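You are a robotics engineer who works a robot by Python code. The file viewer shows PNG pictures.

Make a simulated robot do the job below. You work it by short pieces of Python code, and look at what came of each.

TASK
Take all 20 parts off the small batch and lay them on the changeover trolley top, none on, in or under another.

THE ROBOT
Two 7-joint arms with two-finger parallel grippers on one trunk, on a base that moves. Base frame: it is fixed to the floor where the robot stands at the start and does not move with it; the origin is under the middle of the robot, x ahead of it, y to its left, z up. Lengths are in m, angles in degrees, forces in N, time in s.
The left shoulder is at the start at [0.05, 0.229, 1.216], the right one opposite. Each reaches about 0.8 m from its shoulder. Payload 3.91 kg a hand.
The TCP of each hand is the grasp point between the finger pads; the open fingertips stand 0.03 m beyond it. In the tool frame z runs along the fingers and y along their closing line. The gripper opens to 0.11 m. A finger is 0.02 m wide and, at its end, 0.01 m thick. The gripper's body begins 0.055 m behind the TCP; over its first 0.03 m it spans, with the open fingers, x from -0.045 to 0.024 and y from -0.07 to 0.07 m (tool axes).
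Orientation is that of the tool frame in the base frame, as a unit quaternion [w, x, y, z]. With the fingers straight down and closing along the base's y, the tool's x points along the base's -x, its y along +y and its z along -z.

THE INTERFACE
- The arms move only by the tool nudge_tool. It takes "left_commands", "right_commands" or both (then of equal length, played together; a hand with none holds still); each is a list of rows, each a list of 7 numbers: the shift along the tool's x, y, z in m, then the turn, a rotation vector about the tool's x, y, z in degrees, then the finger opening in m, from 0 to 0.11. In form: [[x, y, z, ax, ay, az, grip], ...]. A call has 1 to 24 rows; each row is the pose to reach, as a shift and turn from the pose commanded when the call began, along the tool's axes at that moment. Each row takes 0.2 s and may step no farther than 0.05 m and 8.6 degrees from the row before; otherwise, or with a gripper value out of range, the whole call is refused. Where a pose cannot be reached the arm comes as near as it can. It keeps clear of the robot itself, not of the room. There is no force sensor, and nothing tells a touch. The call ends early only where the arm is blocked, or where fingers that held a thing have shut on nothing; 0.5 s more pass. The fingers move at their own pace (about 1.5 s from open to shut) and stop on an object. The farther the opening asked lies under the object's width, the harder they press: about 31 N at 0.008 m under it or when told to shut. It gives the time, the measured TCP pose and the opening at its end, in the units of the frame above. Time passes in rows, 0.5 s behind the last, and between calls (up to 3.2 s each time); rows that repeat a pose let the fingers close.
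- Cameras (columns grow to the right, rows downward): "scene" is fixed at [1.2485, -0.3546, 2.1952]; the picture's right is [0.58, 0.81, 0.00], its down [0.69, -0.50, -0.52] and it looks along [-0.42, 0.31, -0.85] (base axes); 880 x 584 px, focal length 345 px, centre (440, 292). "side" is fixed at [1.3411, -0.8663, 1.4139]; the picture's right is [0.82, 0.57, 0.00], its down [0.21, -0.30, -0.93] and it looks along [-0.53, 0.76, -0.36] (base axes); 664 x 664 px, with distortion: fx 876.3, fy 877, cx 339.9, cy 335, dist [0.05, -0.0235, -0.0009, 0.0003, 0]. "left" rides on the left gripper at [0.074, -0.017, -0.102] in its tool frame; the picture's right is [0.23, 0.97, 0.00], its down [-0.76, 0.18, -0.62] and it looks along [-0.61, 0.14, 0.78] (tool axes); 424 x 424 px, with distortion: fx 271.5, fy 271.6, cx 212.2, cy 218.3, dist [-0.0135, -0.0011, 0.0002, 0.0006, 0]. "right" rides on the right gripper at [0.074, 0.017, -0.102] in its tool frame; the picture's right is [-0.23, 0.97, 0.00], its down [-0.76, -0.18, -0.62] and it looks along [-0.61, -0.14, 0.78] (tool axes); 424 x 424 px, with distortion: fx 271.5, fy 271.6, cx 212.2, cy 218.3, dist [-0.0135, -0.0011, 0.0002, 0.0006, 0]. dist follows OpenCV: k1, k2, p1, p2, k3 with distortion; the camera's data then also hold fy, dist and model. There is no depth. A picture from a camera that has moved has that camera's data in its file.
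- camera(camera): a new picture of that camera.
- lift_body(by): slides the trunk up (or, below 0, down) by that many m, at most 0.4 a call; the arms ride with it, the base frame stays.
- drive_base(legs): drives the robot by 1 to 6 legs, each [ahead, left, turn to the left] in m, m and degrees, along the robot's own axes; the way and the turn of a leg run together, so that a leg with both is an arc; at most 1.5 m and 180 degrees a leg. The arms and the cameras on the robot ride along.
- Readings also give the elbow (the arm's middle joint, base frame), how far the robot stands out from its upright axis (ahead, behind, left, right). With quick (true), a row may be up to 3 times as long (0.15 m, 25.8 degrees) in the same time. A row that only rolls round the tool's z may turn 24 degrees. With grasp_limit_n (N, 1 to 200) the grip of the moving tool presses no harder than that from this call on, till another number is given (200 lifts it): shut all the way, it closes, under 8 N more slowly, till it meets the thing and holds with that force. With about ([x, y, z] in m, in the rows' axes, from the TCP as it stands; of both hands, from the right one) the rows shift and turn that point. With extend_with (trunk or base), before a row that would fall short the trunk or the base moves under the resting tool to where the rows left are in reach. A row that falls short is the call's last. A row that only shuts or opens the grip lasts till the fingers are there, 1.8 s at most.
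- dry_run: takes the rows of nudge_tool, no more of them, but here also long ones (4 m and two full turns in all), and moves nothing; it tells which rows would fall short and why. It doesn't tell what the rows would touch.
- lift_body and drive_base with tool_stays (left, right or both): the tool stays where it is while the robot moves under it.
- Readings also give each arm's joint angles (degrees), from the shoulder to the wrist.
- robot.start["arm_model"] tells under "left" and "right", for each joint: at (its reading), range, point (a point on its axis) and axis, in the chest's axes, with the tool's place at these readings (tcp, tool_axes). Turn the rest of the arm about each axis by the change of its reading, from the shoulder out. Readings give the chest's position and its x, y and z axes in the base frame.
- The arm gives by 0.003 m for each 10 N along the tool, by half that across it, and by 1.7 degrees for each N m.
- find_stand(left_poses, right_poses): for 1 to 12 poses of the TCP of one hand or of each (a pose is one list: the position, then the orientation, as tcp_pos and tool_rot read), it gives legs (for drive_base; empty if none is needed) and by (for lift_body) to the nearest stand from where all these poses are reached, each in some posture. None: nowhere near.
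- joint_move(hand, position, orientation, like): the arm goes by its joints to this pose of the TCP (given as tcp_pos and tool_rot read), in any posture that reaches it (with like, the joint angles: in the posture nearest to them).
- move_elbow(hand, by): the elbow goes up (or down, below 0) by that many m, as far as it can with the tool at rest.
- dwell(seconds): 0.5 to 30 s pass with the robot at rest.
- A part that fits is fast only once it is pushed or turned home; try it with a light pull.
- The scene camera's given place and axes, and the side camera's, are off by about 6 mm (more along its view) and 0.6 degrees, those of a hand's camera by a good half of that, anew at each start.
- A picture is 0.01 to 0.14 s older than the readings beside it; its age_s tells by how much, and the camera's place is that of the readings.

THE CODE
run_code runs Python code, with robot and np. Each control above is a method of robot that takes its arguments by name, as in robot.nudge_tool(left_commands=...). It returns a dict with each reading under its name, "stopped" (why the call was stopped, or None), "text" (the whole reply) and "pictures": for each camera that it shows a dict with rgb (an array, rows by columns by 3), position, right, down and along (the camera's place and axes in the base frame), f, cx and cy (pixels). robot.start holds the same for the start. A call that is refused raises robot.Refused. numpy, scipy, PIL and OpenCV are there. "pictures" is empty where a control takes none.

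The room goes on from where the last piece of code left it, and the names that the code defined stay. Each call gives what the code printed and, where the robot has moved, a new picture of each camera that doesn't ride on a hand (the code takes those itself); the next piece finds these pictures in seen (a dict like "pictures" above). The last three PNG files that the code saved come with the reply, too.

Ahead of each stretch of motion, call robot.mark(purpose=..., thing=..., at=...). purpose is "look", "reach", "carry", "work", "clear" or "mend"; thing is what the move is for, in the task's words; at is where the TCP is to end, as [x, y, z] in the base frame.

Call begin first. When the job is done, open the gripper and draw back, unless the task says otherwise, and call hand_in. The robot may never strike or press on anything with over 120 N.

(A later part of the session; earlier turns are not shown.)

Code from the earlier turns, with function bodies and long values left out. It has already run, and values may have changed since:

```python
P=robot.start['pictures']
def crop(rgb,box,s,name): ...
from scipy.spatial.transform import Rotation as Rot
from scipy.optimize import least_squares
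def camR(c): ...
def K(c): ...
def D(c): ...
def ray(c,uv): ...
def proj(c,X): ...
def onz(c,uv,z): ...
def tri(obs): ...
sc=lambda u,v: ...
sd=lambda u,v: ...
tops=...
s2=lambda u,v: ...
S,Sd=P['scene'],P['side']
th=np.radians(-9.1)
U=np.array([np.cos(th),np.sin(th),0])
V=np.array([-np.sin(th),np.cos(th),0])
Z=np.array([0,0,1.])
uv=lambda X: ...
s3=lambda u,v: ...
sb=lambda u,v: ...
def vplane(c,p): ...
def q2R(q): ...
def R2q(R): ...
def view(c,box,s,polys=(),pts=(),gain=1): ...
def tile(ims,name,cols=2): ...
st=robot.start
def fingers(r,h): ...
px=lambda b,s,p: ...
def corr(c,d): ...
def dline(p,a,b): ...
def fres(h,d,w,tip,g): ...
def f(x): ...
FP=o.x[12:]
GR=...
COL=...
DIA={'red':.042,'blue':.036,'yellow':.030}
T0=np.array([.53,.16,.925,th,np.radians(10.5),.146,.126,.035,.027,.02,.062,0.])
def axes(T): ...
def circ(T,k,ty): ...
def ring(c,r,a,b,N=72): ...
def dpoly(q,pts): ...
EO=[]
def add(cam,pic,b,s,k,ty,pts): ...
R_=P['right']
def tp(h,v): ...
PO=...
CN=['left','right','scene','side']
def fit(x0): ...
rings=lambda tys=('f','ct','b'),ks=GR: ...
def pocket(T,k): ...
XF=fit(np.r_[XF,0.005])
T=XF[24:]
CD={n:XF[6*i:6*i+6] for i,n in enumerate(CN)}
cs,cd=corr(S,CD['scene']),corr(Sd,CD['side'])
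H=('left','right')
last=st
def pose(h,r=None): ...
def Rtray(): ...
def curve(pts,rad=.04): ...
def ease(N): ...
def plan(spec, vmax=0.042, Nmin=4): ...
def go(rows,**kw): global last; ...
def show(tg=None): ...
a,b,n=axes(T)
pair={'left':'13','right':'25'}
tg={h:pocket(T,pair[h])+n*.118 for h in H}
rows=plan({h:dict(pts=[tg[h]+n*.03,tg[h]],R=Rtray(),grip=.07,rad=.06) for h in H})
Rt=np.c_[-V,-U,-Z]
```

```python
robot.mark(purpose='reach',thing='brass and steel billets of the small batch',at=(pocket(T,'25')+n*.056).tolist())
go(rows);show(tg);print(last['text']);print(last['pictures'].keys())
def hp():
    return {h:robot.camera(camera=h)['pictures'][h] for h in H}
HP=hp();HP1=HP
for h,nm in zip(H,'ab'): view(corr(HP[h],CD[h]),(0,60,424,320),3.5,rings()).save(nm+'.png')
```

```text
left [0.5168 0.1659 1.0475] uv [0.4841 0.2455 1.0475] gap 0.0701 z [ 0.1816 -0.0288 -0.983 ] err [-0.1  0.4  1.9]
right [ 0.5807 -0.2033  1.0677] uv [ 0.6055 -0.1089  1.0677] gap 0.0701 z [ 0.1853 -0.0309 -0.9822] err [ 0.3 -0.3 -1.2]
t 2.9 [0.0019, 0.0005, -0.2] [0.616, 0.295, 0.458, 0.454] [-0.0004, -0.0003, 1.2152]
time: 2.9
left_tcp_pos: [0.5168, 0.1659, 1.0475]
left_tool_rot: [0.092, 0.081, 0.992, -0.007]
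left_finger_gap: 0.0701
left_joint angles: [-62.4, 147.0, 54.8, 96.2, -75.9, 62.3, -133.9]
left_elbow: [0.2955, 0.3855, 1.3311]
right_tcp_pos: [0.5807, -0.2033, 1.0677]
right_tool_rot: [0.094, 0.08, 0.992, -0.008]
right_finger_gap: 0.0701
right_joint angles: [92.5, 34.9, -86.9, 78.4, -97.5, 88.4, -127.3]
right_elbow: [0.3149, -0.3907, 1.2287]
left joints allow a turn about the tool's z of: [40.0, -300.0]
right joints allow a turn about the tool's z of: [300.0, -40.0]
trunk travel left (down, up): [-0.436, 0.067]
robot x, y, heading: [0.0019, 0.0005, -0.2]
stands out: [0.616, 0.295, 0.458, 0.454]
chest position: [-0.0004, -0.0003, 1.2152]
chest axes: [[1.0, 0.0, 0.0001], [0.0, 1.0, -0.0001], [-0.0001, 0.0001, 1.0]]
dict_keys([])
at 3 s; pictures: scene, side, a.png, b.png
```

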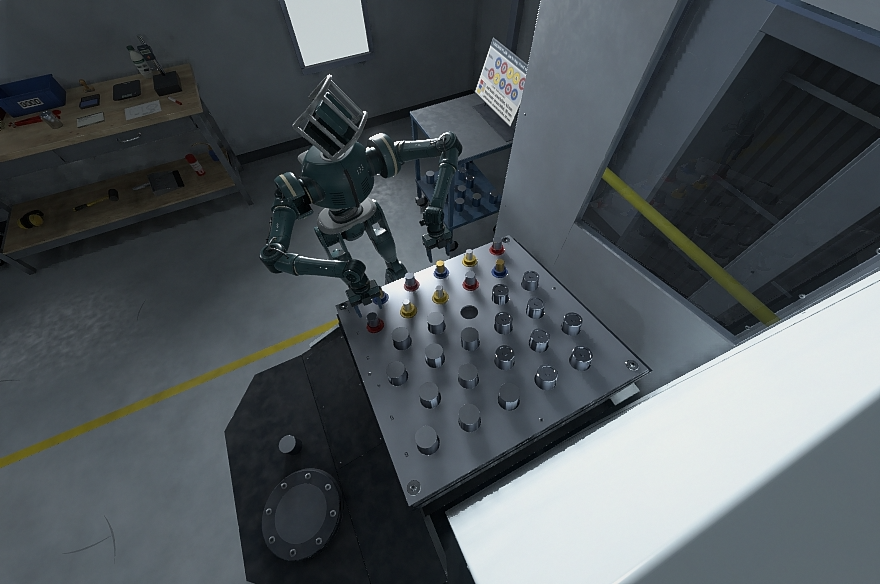

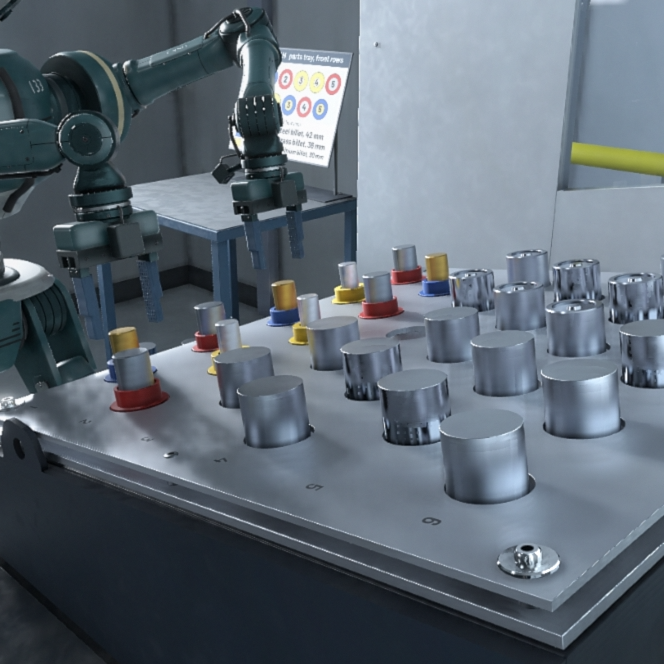

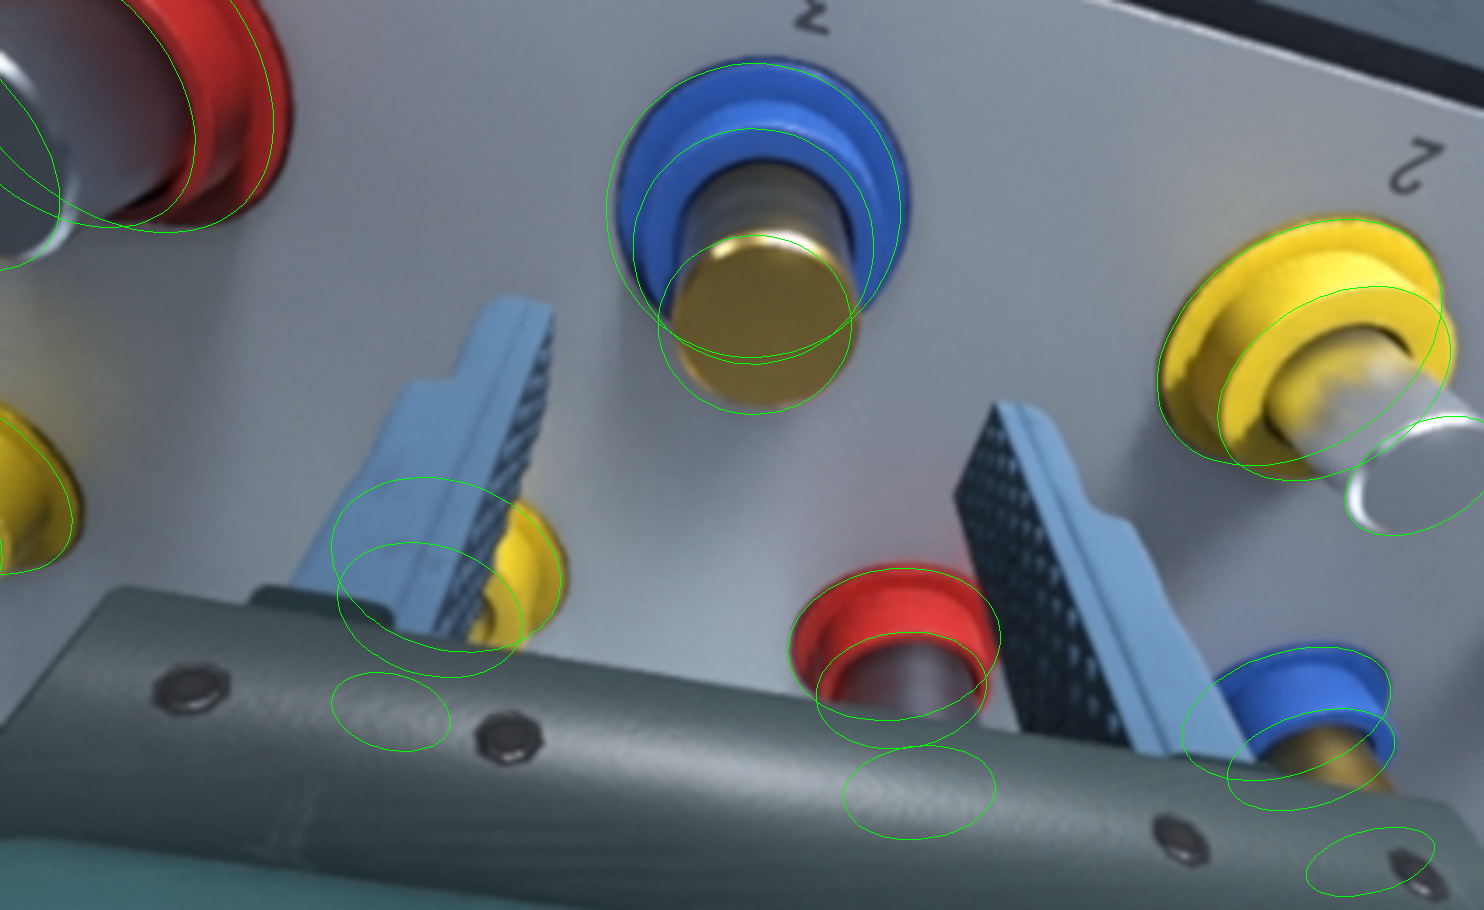

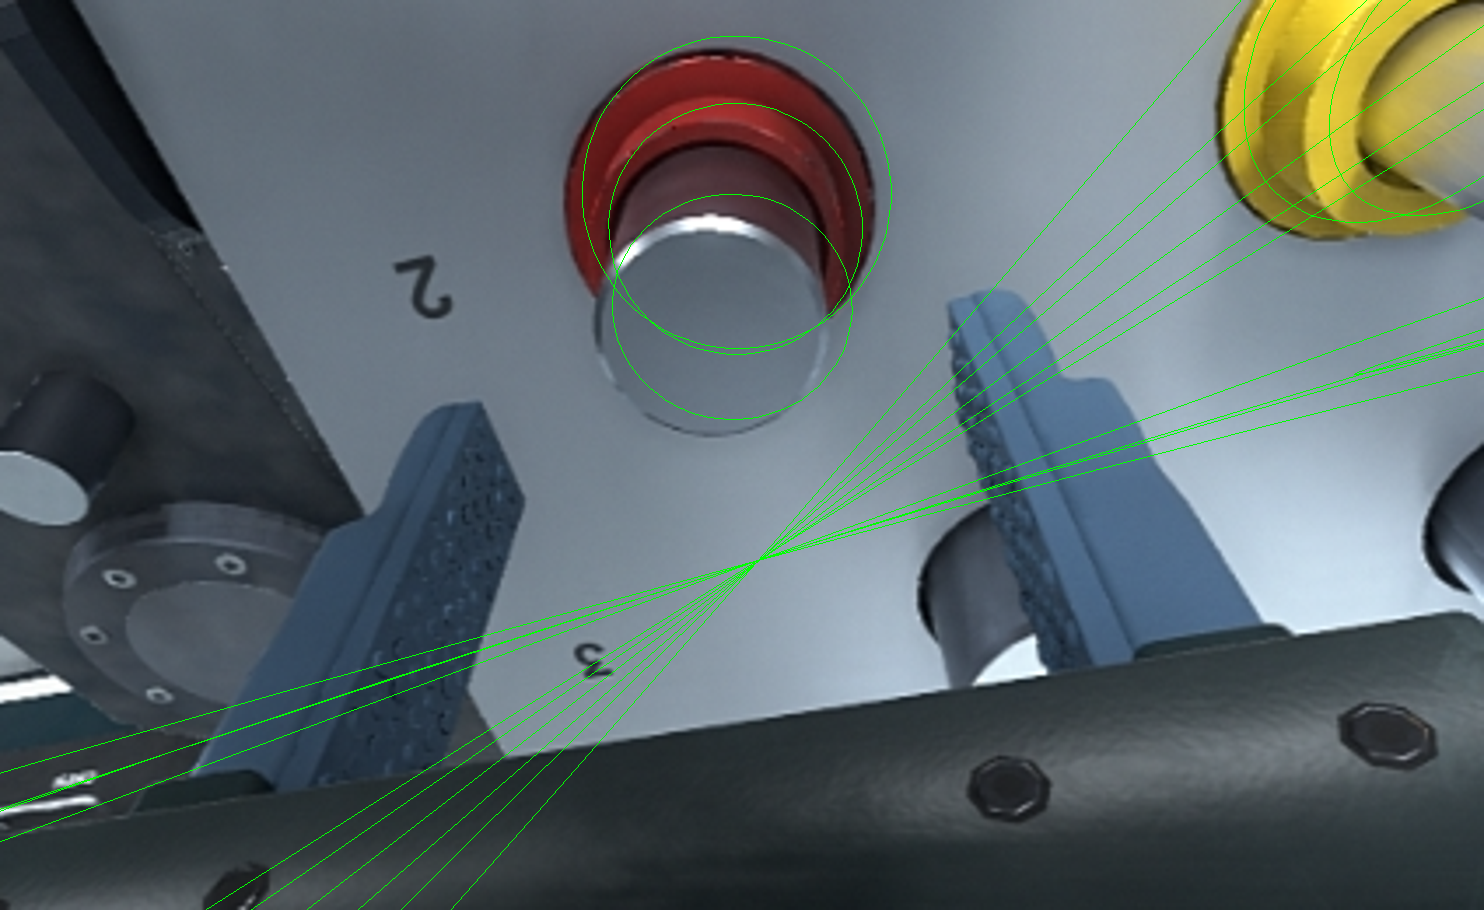

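```python
b=(0,60);s=3.5;Lp,Rp=HP['left'],HP['right']
add('left',Lp,b,s,'13','f',[(765,60),(670,94),(620,190),(640,275),(860,97),(907,190),(895,265)])
add('left',Lp,b,s,'13','b',[(765,230),(672,320),(860,320),(765,408),(700,385),(830,383)])
add('left',Lp,b,s,'13','ct',[(765,125),(690,148),(840,152)])
add('left',Lp,b,s,'14','f',[(258,20),(288,100),(275,180),(215,222)])
add('left',Lp,b,s,'12','f',[(1345,217),(1240,247),(1175,320),(1163,400),(1200,452),(1425,252)])
add('left',Lp,b,s,'12','ct',[(1375,286),(1280,318),(1220,410),(1250,470)])
add('left',Lp,b,s,'22','f',[(905,567),(830,590),(793,650),(960,578)])
add('left',Lp,b,s,'21','f',[(1320,644),(1240,665),(1385,675)])
add('left',Lp,b,s,'23','f',[(535,512),(565,580),(545,630)])
add('left',Lp,b,s,'24','f',[(30,428),(80,505),(55,560)])
add('right',Rp,b,s,'25','f',[(720,55),(620,93),(570,195),(585,270),(820,93),(871,200),(855,280)])
add('right',Rp,b,s,'25','b',[(712,214),(594,320),(830,325),(712,436),(630,402),(795,403),(625,247)])
add('right',Rp,b,s,'25','ct',[(715,120),(640,147),(790,145)])
add('right',Rp,b,s,'24','f',[(1245,20),(1223,110),(1255,203),(1330,235)])
XF=fit(XF);T=XF[24:];CD={n:XF[6*i:6*i+6] for i,n in enumerate(CN)}
cs,cd=corr(S,CD['scene']),corr(Sd,CD['side'])
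for nm,a,b in [('near',s2(355,720),s3(662,458)),('left',s2(150,460),s3(76,288)),('plFR',s2(632,608),s3(1148,322))]:
    X,e=tri([(cs,a),(cd,b)]);print(nm,X,uv(X),e)
def vis(c,polys): return [p for p in polys if (((p-c['position'])@c['along'])/np.linalg.norm(p-c['position'],axis=1)).min()>.45]
ims=[]
for h in H:
    c=corr(HP[h],CD[h]);ims.append(view(c,(0,60,424,280),3.2,vis(c,rings())+fingers(last,h)))
tile(ims,'a.png',1)
a,b,n=axes(T)
tg={h:pocket(T,pair[h])+n*.056+a*T[11] for h in H}
rows=plan({h:dict(pts=[tg[h]+n*.03,tg[h]],R=Rtray(),grip=.07,r1=.03) for h in H},vmax=.02)
print(len(rows['left']),robot.dry_run(left_commands=rows['left'],right_commands=rows['right'])['text'])
```

```text
rms 0.9837082478245397 max 4.047827297478255
[[-0.0031 -0.0022 -0.0038  0.0084  0.0047  0.0048]
 [ 0.0049  0.0021  0.0053 -0.0041  0.0024  0.0047]
 [ 0.0006  0.0017 -0.0081  0.0028 -0.0015 -0.0043]
 [ 0.0143  0.0056 -0.0048  0.0005  0.0008 -0.0007]]
[ 0.5412  0.1637  0.9235 -0.1645  0.1916  0.1462  0.1277  0.0351  0.0269  0.0201  0.0602 -0.0007  0.0055] [-9.4268 10.9806]
[0.0004 0.0002 0.0004 0.0011 0.0027 0.0002 0.0003 0.0001 0.0002 0.0003 0.0004 0.0003 0.0003]
near [-0.0979  0.6963  0.857 ] [-0.2068  0.6721  0.857 ] [0.0025, 0.0025]
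left [-0.6815  0.7881  0.8604] [-0.7976  0.6704  0.8604] [0.0045, 0.0045]
plFR [-0.0573  1.0958  0.8636] [-0.2299  1.073   0.8636] [0.0023, 0.0023]
5 left hand would fall short: row 3, 4, 5 (row 3: joint 1, 2 at its end (1 is at the shoulder); short by 0.021 m and 0.0 degrees; another posture of the arm reaches the last pose; with extend_with the robot looks for a place from which the rows are in reach)
at 3 s; pictures: scene, side, a.png
```

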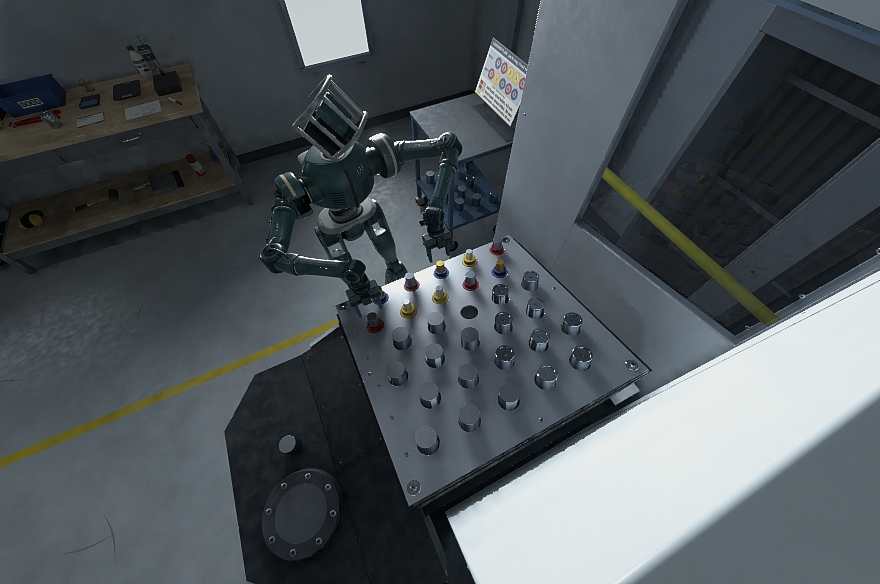

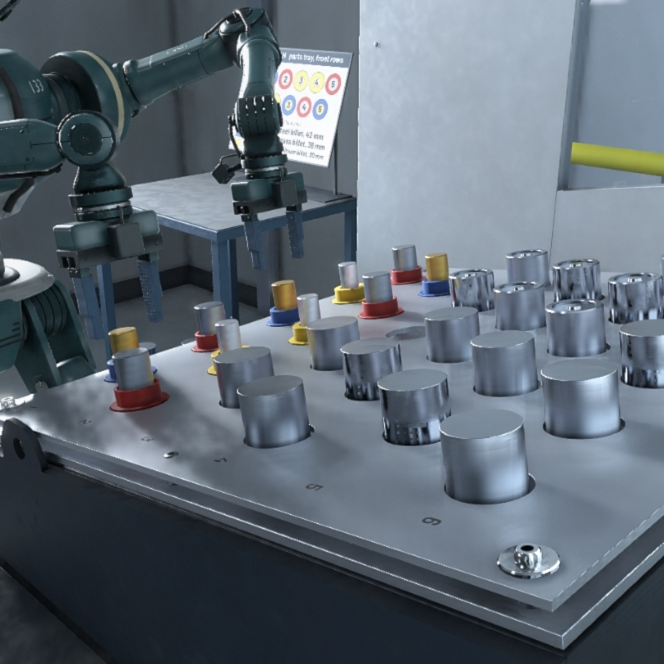

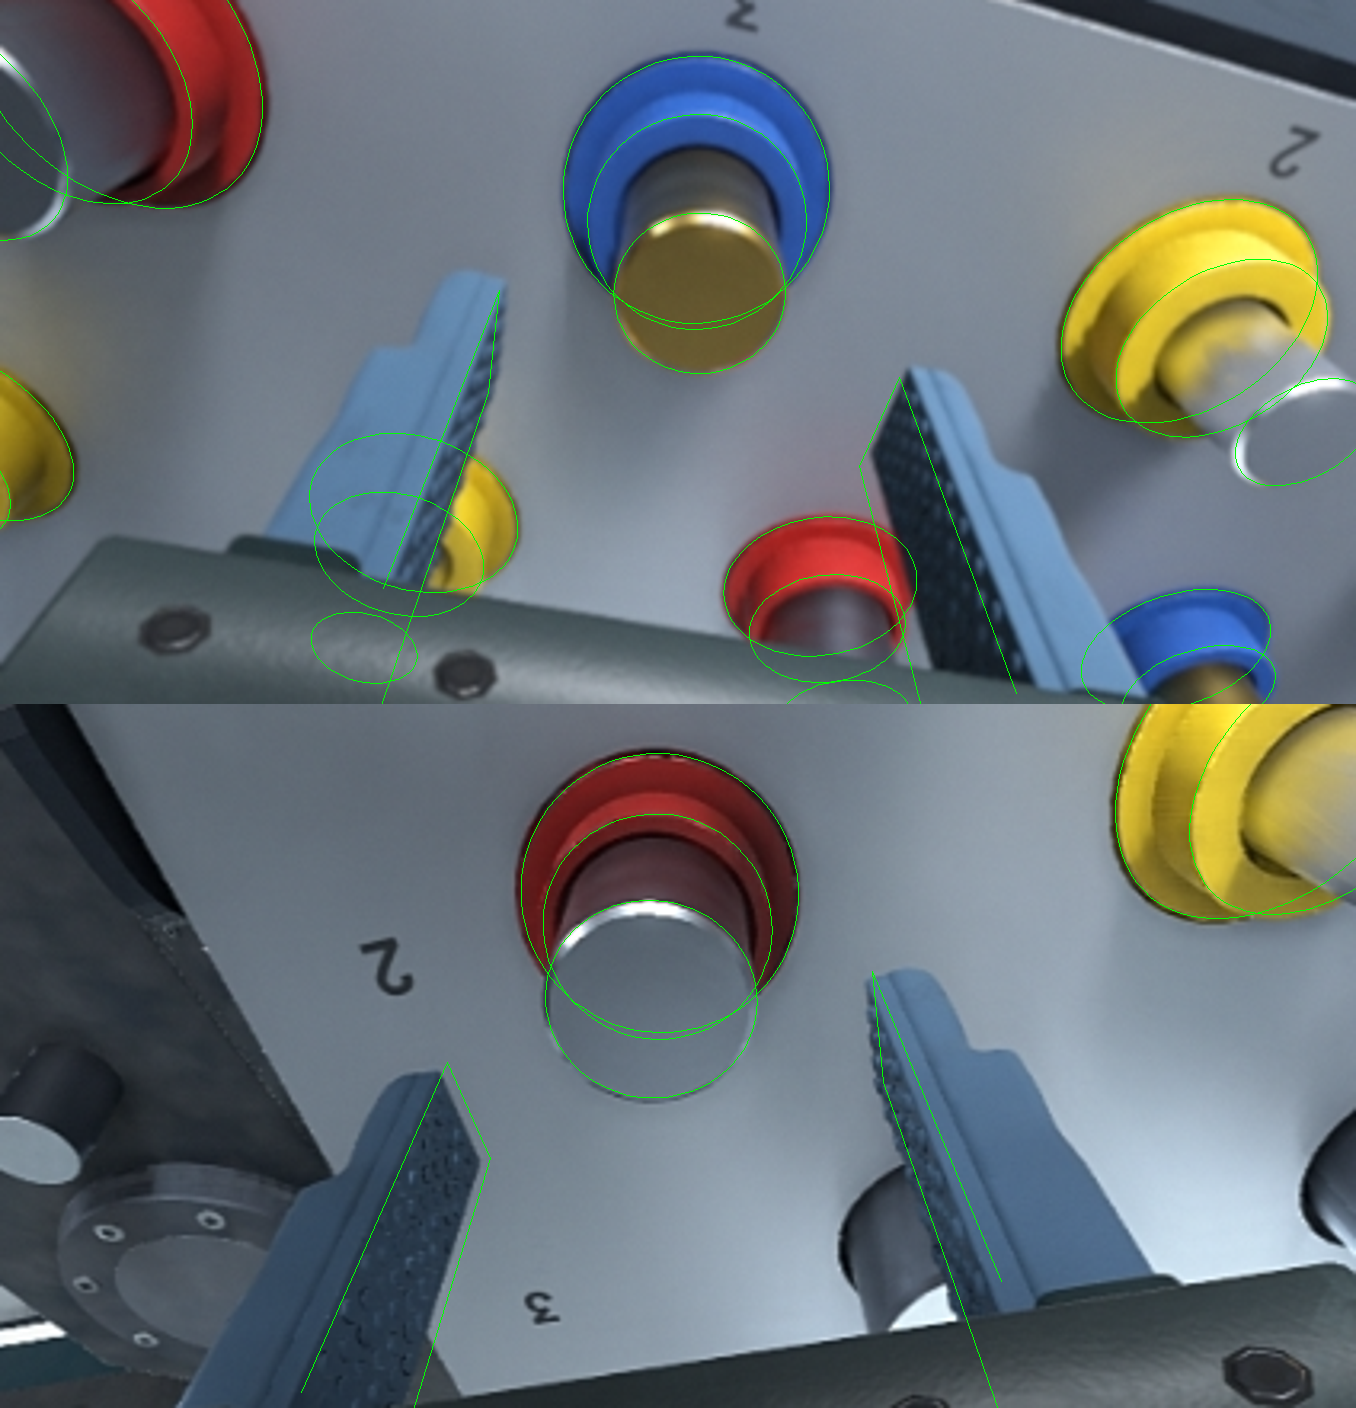

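```python
for h in H:
    p,R=pose(h);print(R.T@(HP[h]['position']-p),(camR(HP[h])@R).ravel())
r=robot.camera(camera='left');print(r['text'],r.keys(),r['pictures']['left']['position'],HP['left']['position'])
AM=st['arm_model']
def fk(h,q):
    m=AM[h];R=np.eye(3);t=np.zeros(3);pts=[]
    for i in range(7):
        p=np.array(m['point'][i]);ax=np.array(m['axis'][i]);pts.append(R@p+t)
        Ri=Rot.from_rotvec(ax/np.linalg.norm(ax)*np.radians(q[i]-m['at'][i])).as_matrix()
        t=t+R@(p-Ri@p);R=R@Ri
    return R@m['tcp']+t,R@np.array(m['tool_axes']).T,np.array(pts)
C0=np.array([0,0,1.2155])
for h in H: print(fk(h,last[h+'_joint angles'])[0]+C0,last[h+'_tcp_pos'])
def ik(h,p,R,q0,ez=None):
    lo,hi=np.array(AM[h]['range']).T
    def f(q):
        a,b,pts=fk(h,q);return np.r_[(a-p)*1000,Rot.from_matrix(b.T@R).as_rotvec(degrees=True)*5,(q-q0)*.01,[] if ez is None else [(pts[3][2]-ez)*100]]
    o=least_squares(f,np.clip(q0,lo+1,hi-1),bounds=(lo,hi));return o.x,np.abs(o.fun[:6]).max()
p,R=pose('left');q0=np.array(last['left_joint angles'])
for ez in(.1,.05,0,-.05):
    q,e=ik('left',p-C0,R,np.array([92,35,-87,90,-90,88,-127.]),ez);print(ez,q.round(0),round(e,2),fk('left',q)[2][3])
    q,e=ik('left',p-C0,R,np.array([92,35,87,90,90,88,-50.]),ez);print(ez,q.round(0),round(e,2),fk('left',q)[2][3])
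```

```text
[ 0.0739 -0.0154 -0.1017] [ 0.2288  0.9735  0.0003 -0.763   0.1795 -0.621  -0.6046  0.1418  0.7838]
[ 0.0751  0.0156 -0.101 ] [-0.2293  0.9734  0.0006 -0.7608 -0.1788 -0.6238 -0.6071 -0.1435  0.7816]
taken dict_keys(['stopped', 'text', 'taken', 'pictures']) [0.4242 0.1654 1.1339] [0.4242 0.1654 1.1339]
[0.5172 0.1658 1.0466] [0.5168, 0.1659, 1.0475]
[ 0.5805 -0.2043  1.0672] [0.5807, -0.2033, 1.0677]
0.1 [ 114.   35. -120.   96.  -79.   66. -133.] 0.0 [0.2949 0.392  0.0998]
0.1 [125. -23. 147.  82.  57.  61. 134.] 48.31 [0.2964 0.1179 0.1531]
0.05 [ 102.   39. -103.   96.  -89.   76. -132.] 0.0 [0.2991 0.4077 0.0499]
0.05 [125. -23. 147.  82.  57.  61. 135.] 48.14 [0.2966 0.1179 0.1528]
0 [  90.   40.  -86.   96.  -98.   86. -133.] 0.0 [0.3017 0.411  0.    ]
0 [125. -23. 147.  82.  57.  61. 135.] 47.96 [0.2968 0.1179 0.1525]
-0.05 [  77.   37.  -69.   96. -107.   96. -135.] 0.0 [ 0.3028  0.4026 -0.0499]
-0.05 [125. -23. 147.  82.  57.  61. 135.] 47.79 [0.2969 0.1179 0.1522]
at 3 s; pictures: none, as the robot has not moved
```

```python
MN={'left':(np.array([.074,-.017,-.102]),camR(dict(right=[.228,.9737,0],down=[-.762,.179,-.622],along=[-.606,.141,.783]))),
    'right':(np.array([.074,.017,-.102]),camR(dict(right=[-.228,.9737,0],down=[-.762,-.179,-.622],along=[-.606,-.141,.783])))}
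def tie(pic,h,r):
    p,R=pose(h,r);pic['position']=p+R@MN[h][0];pic['right'],pic['down'],pic['along']=MN[h][1]@R.T;return pic
for h in H: tie(P[h],h,st);tie(HP[h],h,last)
def hp(): return {h:tie(robot.camera(camera=h)['pictures'][h],h,last) for h in H}
XF=fit(XF);T=XF[24:];CD={n:XF[6*i:6*i+6] for i,n in enumerate(CN)}
cs,cd=corr(S,CD['scene']),corr(Sd,CD['side'])
for nm,a,b in [('near',s2(355,720),s3(662,458)),('left',s2(150,460),s3(76,288)),('plFR',s2(632,608),s3(1148,322))]:
    X,e=tri([(cs,a),(cd,b)]);print(nm,X,uv(X),e)
ims=[]
for h in H:
    c=corr(HP[h],CD[h]);ims.append(view(c,(0,60,424,280),3.2,vis(c,rings())+fingers(last,h)))
tile(ims,'a.png',1)
view(corr(seen['side'],CD['side']),(60,190,330,420),5,fingers(last,'left')+fingers(last,'right')+rings(ks=['13','25'])).save('b.png')
```

```text
rms 0.8904750193154242 max 3.593427419203159
[[-0.0034  0.0009 -0.0034  0.0039  0.0049  0.0037]
 [ 0.0043 -0.0004  0.0059  0.0037  0.0031  0.0018]
 [ 0.0008  0.0016  0.0008  0.002  -0.0005 -0.0064]
 [ 0.0103  0.0023  0.0051  0.001  -0.001  -0.0004]]
[ 0.5415  0.1621  0.927  -0.1669  0.1893  0.1448  0.1267  0.0348  0.0267  0.0199  0.0594 -0.0008  0.0054] [-9.5647 10.8449]
[0.0004 0.0002 0.0004 0.001  0.0025 0.0002 0.0002 0.0001 0.0001 0.0003 0.0003 0.0002 0.0003]
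near [-0.0933  0.6928  0.8593] [-0.2017  0.6693  0.8593] [0.0019, 0.0019]
left [-0.6755  0.7868  0.8615] [-0.7915  0.67    0.8615] [0.0034, 0.0034]
plFR [-0.052   1.0889  0.8661] [-0.2236  1.0669  0.8661] [0.0018, 0.0018]
at 3 s; pictures: a.png, b.png
```

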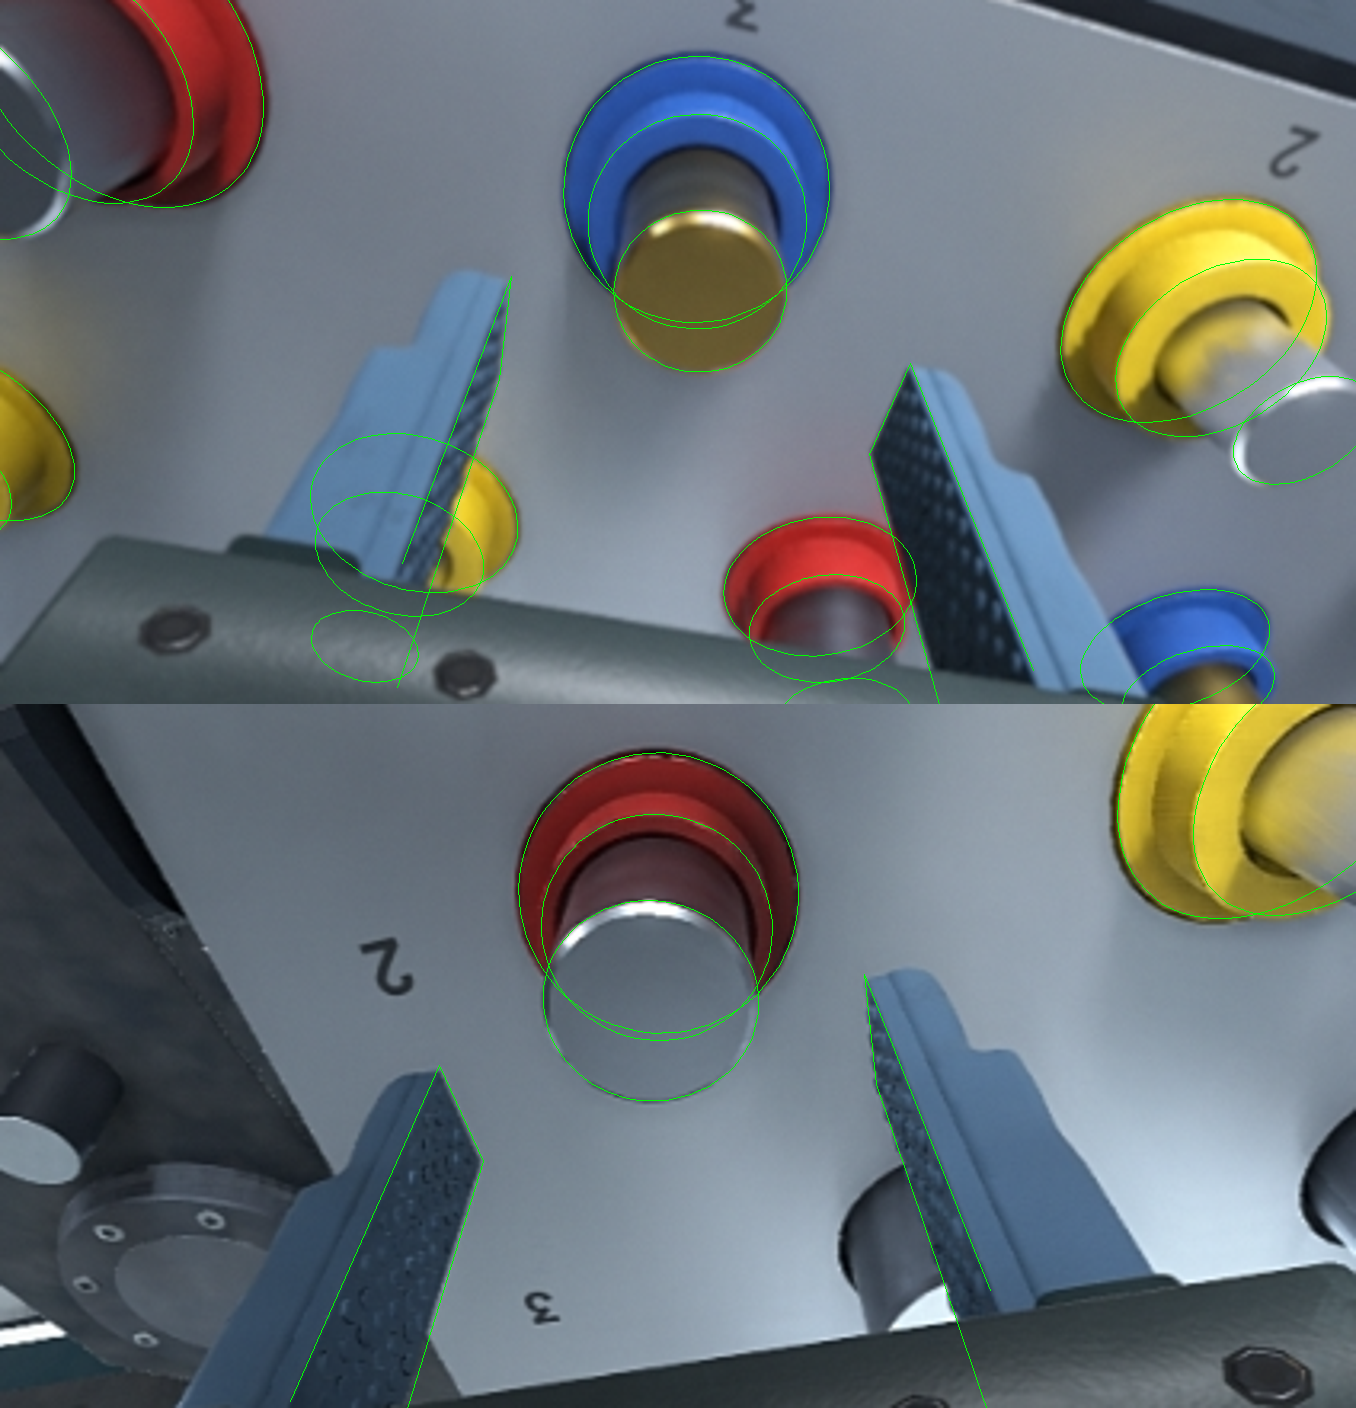

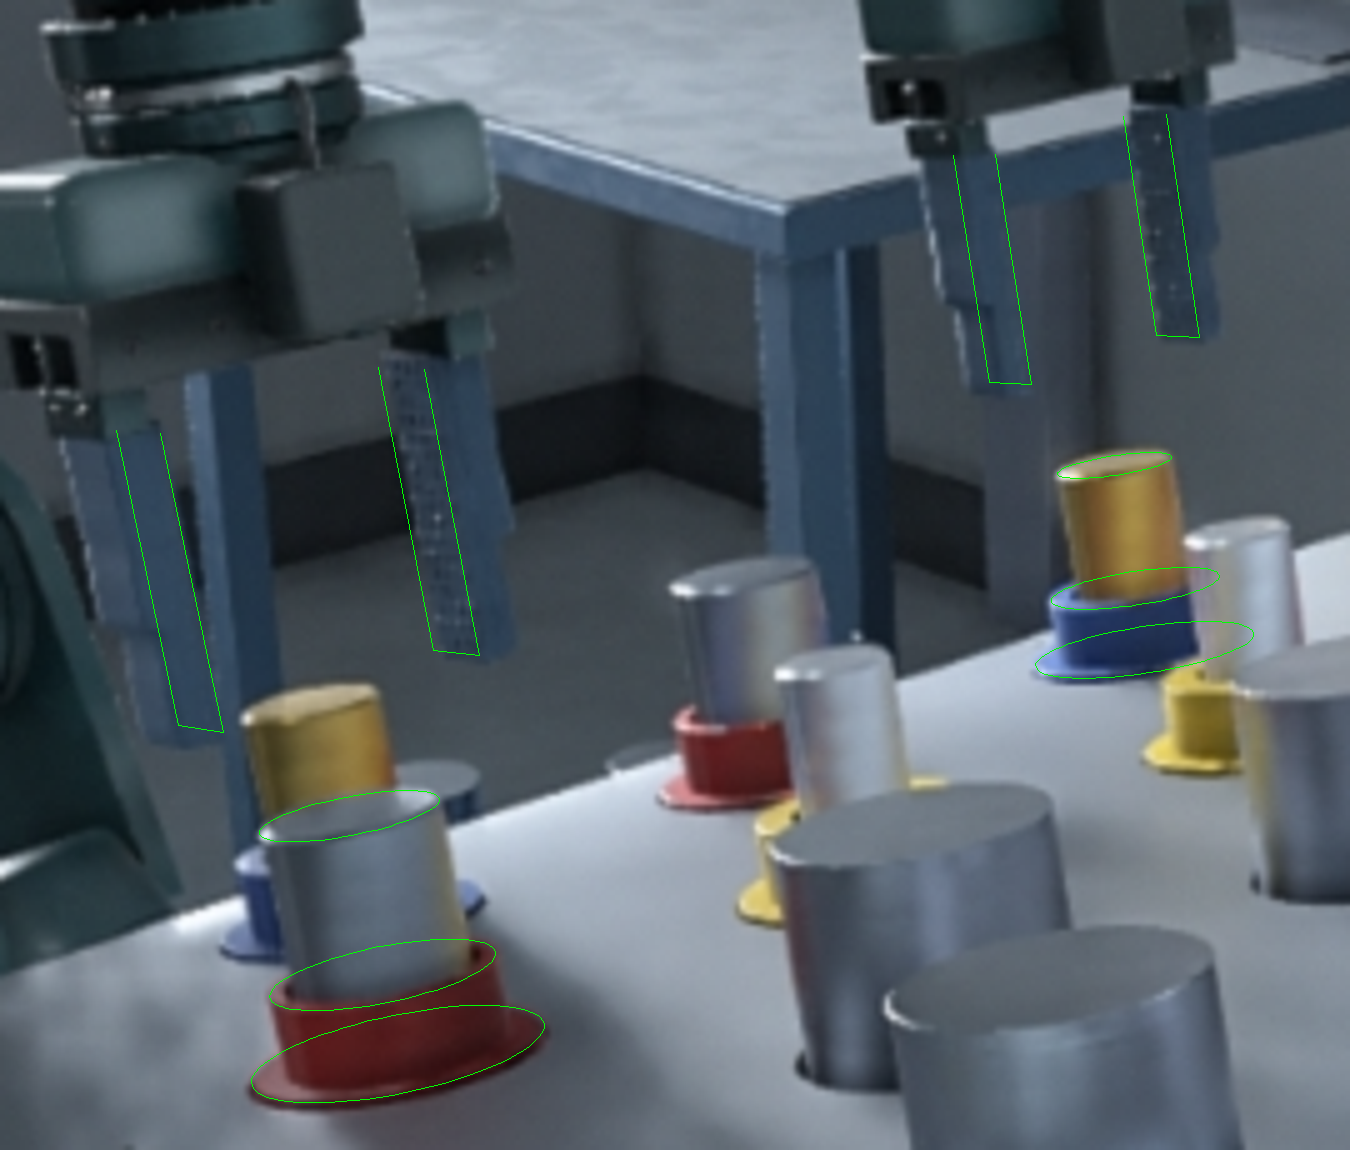

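```python
a,b,n=axes(T)
tg={h:pocket(T,pair[h])+n*.056+a*T[11] for h in H}
robot.mark(purpose='reach',thing='brass and steel billets of the small batch',at=tg['right'].tolist())
last=robot.lift_body(by=-.067);show(tg)
rows=plan({h:dict(pts=[tg[h]],R=Rtray(),grip=.06) for h in H},vmax=.02,Nmin=2)
print(robot.dry_run(left_commands=rows['left'],right_commands=rows['right'])['text'])
HP=hp()
def ov(name='a.png',extra=None,box=(0,40,424,280),s=3):
    ims=[]
    for h in H:
        c=corr(HP[h],CD[h]);ims.append(view(c,box,s,vis(c,rings() if extra is None else extra)))
    tile(ims,name,1)
ov()
```

```text
left [0.5154 0.1661 0.9804] uv [0.4826 0.2455 0.9804] gap 0.0701 z [ 0.1813 -0.0304 -0.983 ] err [-14.9   2.1  -1.4]
right [ 0.5817 -0.2038  1.0027] uv [ 0.6066 -0.1092  1.0027] gap 0.0701 z [ 0.1853 -0.0311 -0.9822] err [-12.    4.6  -3. ]
t 4.2 [0.0019, 0.0005, -0.2] [0.616, 0.295, 0.459, 0.454] [-0.0001, 0.0002, 1.1501]
every row is in reach
at 4 s; pictures: scene, side, a.png
```

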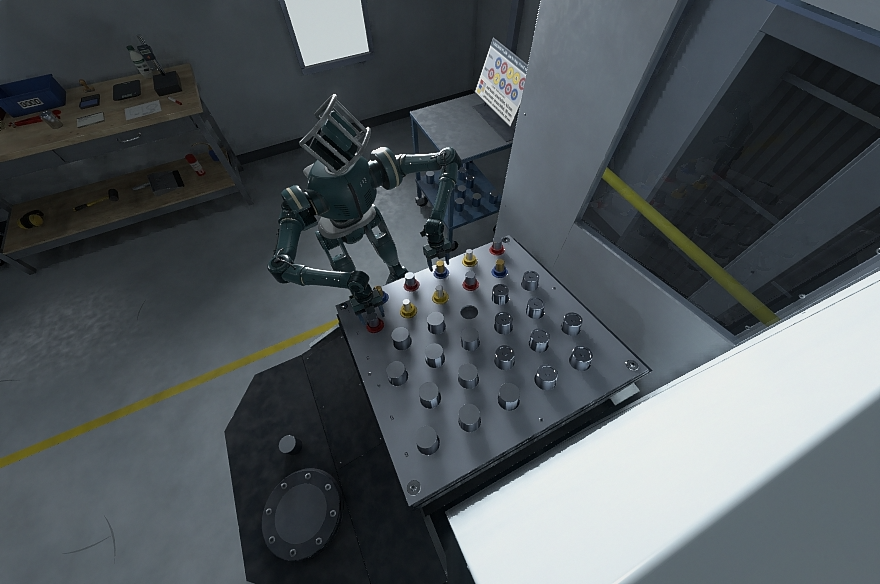

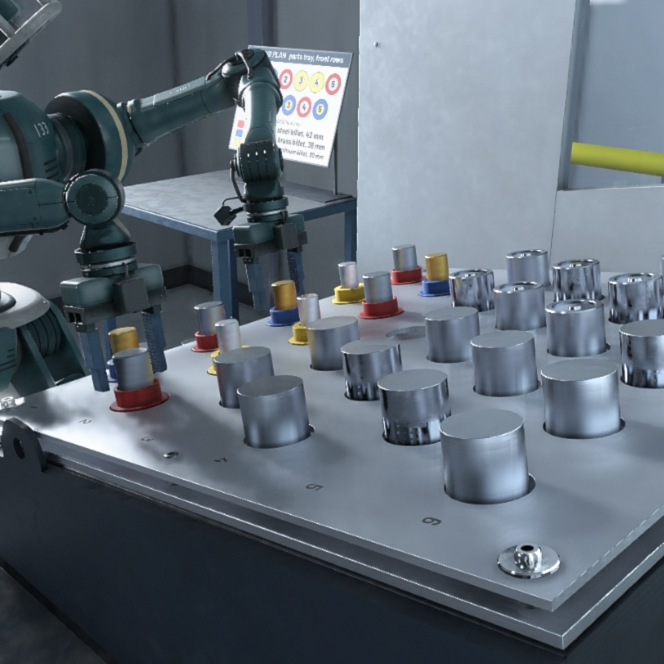

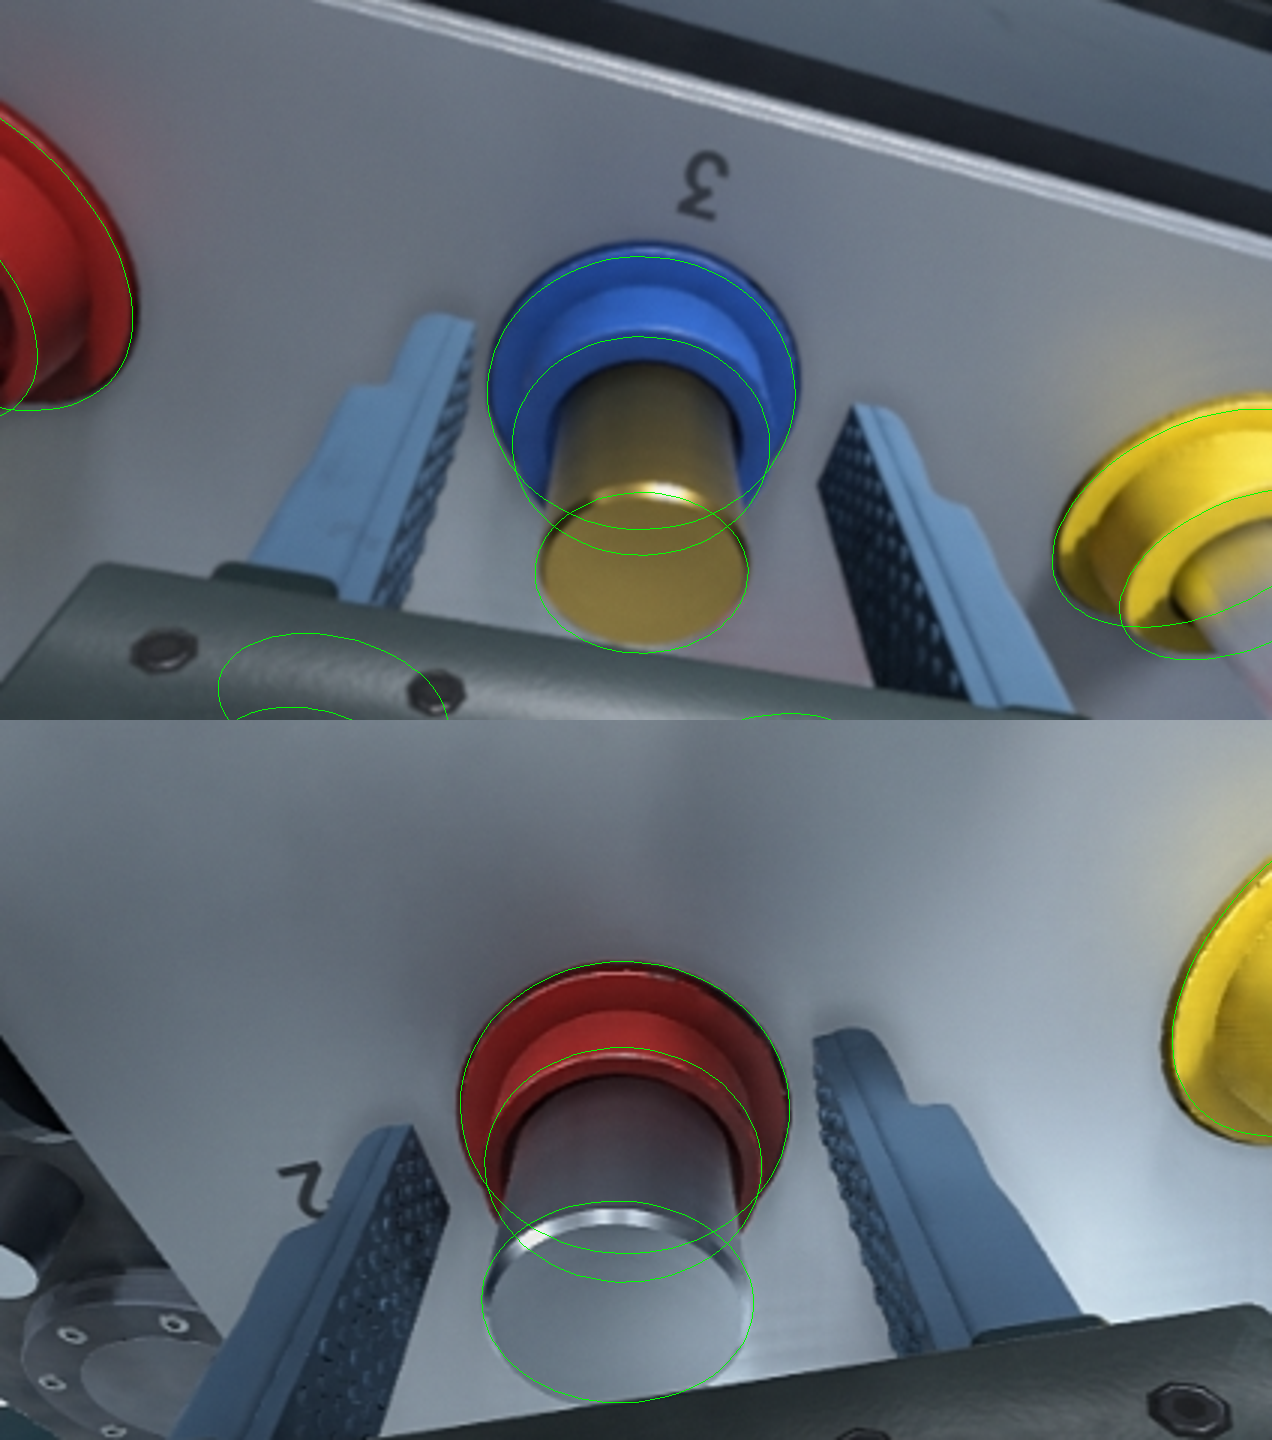

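```python
tg['left']=tg['left']+[-.0015,0,0];tg['right']=tg['right']+[.001,0,0]
rows=plan({h:dict(pts=[tg[h]],R=Rtray(),grip=.056) for h in H},vmax=.02,Nmin=2)
for h in H: rows[h].append(rows[h][-1][:6]+[0.0])
go(rows);show(tg);G0=last
if all(abs(last[h+'_finger_gap']-DIA[COL[pair[h]]])<.005 for h in H) and not last['stopped']:
    robot.mark(purpose='carry',thing='brass and steel billets of the small batch',at=(tg['right']+n*.10).tolist())
    go({h:[[0,0,-z,0,0,0,0] for z in(.006,.018,.036,.058,.08,.094,.10)] for h in H});show({h:tg[h]+n*.1 for h in H})
HP=hp();ov(extra=[])
```

```text
left [0.5301 0.1642 0.9815] uv [0.4975 0.246  0.9815] gap 0.0358 z [ 0.1909 -0.0323 -0.9811] err [ 1.3  0.2 -0.3]
right [ 0.5935 -0.2091  1.0054] uv [ 0.6191 -0.1126  1.0054] gap 0.0418 z [ 0.1831 -0.0319 -0.9826] err [-1.2 -0.7 -0.3]
t 6.0 [0.0019, 0.0005, -0.2] [0.629, 0.295, 0.458, 0.447] [-0.0013, -0.0015, 1.1501]
left [0.5092 0.1674 1.0793] uv [0.4763 0.2458 1.0793] gap 0.0358 z [ 0.187  -0.0322 -0.9818] err [-1.   0.3 -0.7]
right [ 0.5756 -0.2051  1.1023] uv [ 0.6008 -0.1115  1.1023] gap 0.0418 z [ 0.181  -0.0337 -0.9829] err [-0.6  0.1 -1.6]
t 8.5 [0.0019, 0.0005, -0.2] [0.611, 0.295, 0.467, 0.447] [0.0024, 0.0007, 1.15]
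at 8 s; pictures: scene, side, a.png
```

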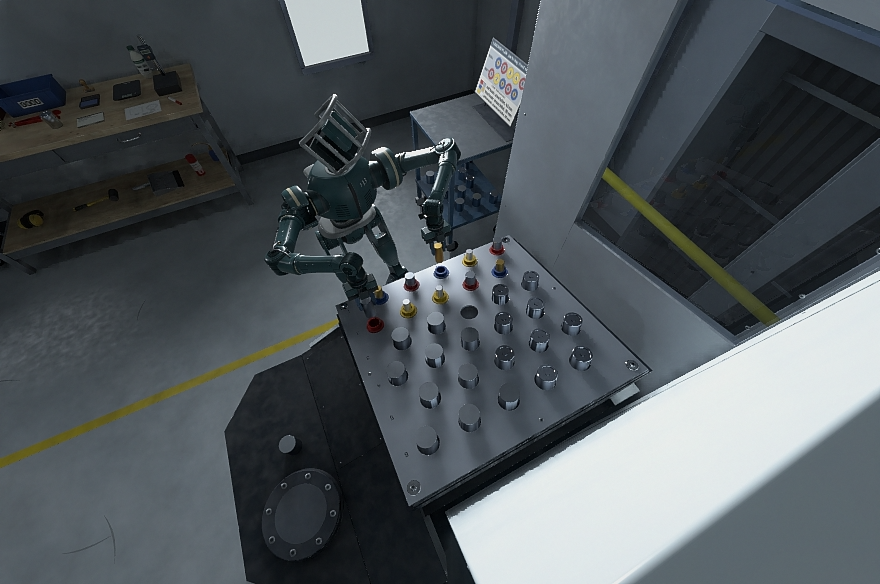

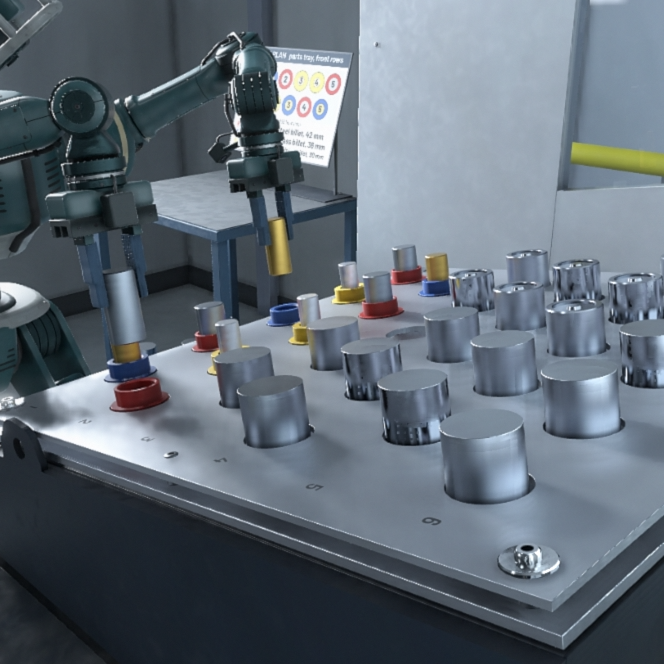

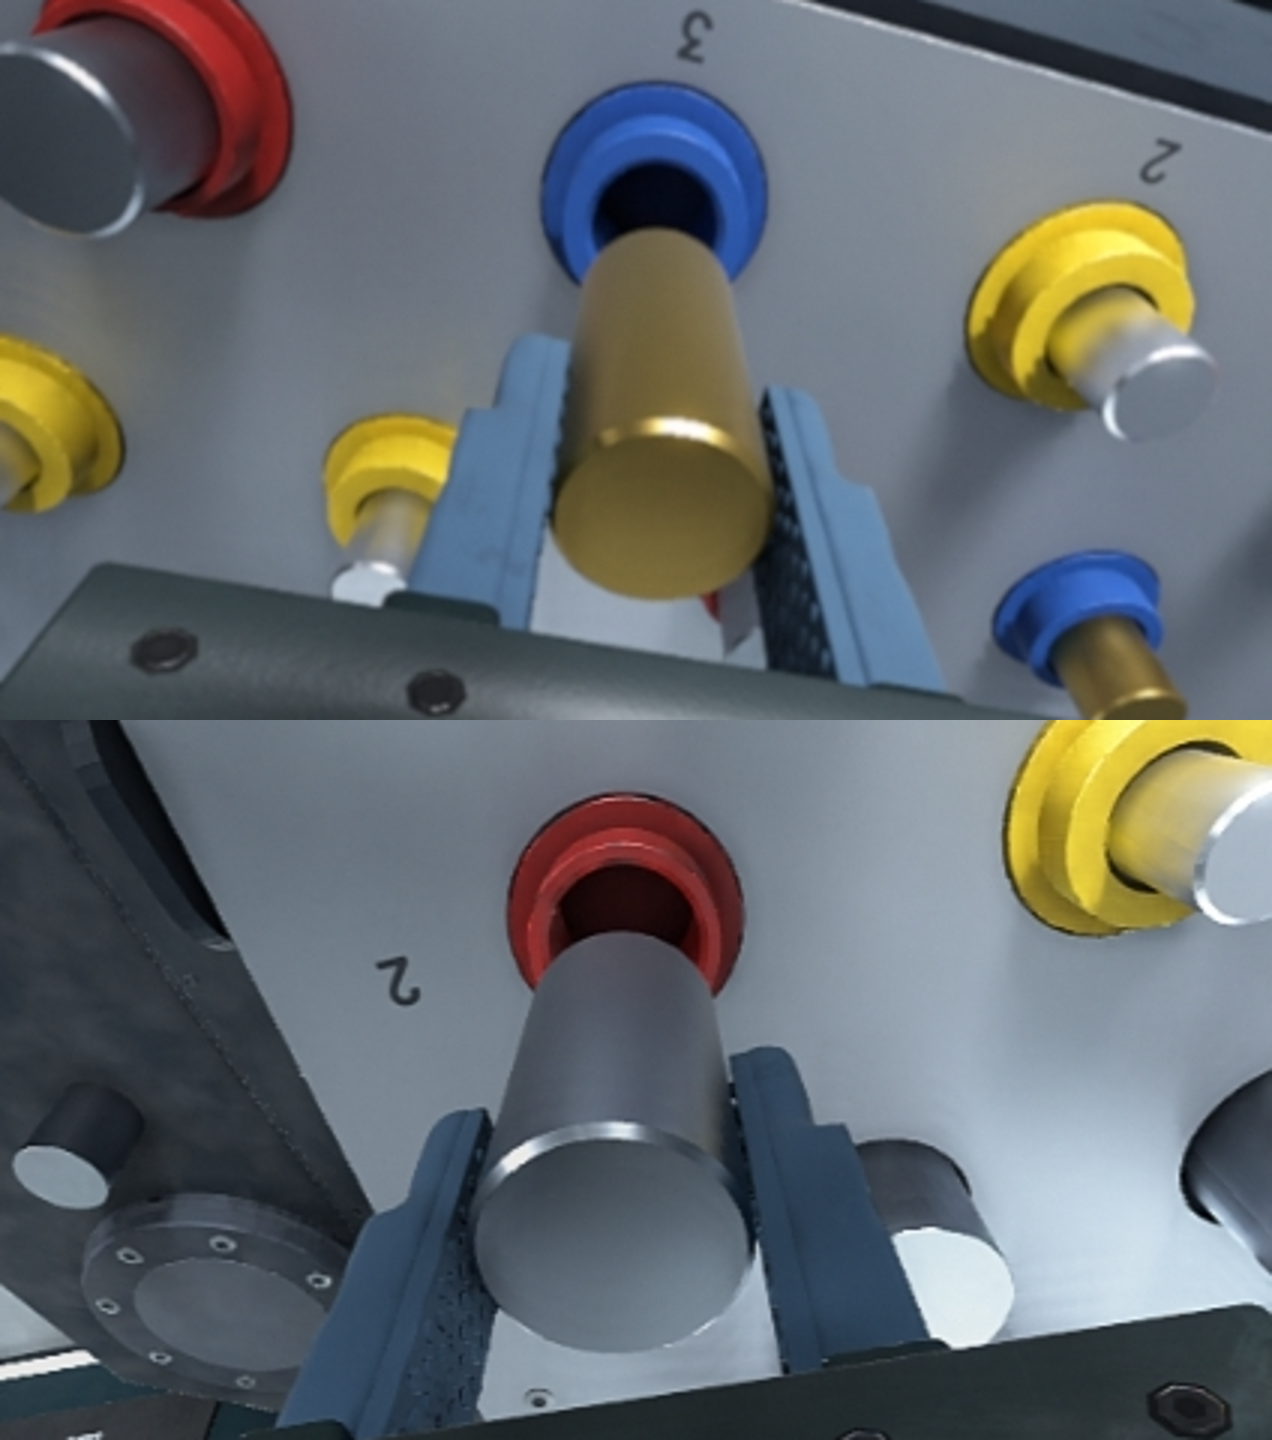

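```python
def held(h,prof):
    p,R=pose(h);return [ring(p+R[:,2]*z,r,R[:,0],R[:,1]) for z,r in prof]
ex=sum([held(h,[(-.0035,DIA[COL[pair[h]]]/2),(.0765,DIA[COL[pair[h]]]/2)]) for h in H],[])
c=corr(seen['side'],CD['side'])
tile([view(c,(80,255,170,360),8,ex),view(c,(235,195,325,300),8,ex)],'b.png')
ov(extra=ex,box=(130,90,300,270),s=4)
import matplotlib; matplotlib.use('Agg'); import matplotlib.pyplot as plt
print('ok')
```

```text
Traceback (most recent call last):
  File "code16", line 8, in <module>
    import matplotlib; matplotlib.use('Agg'); import matplotlib.pyplot as plt
    ^^^^^^^^^^^^^^^^^
ModuleNotFoundError: No module named 'matplotlib'
at 8 s; pictures: b.png, a.png
```

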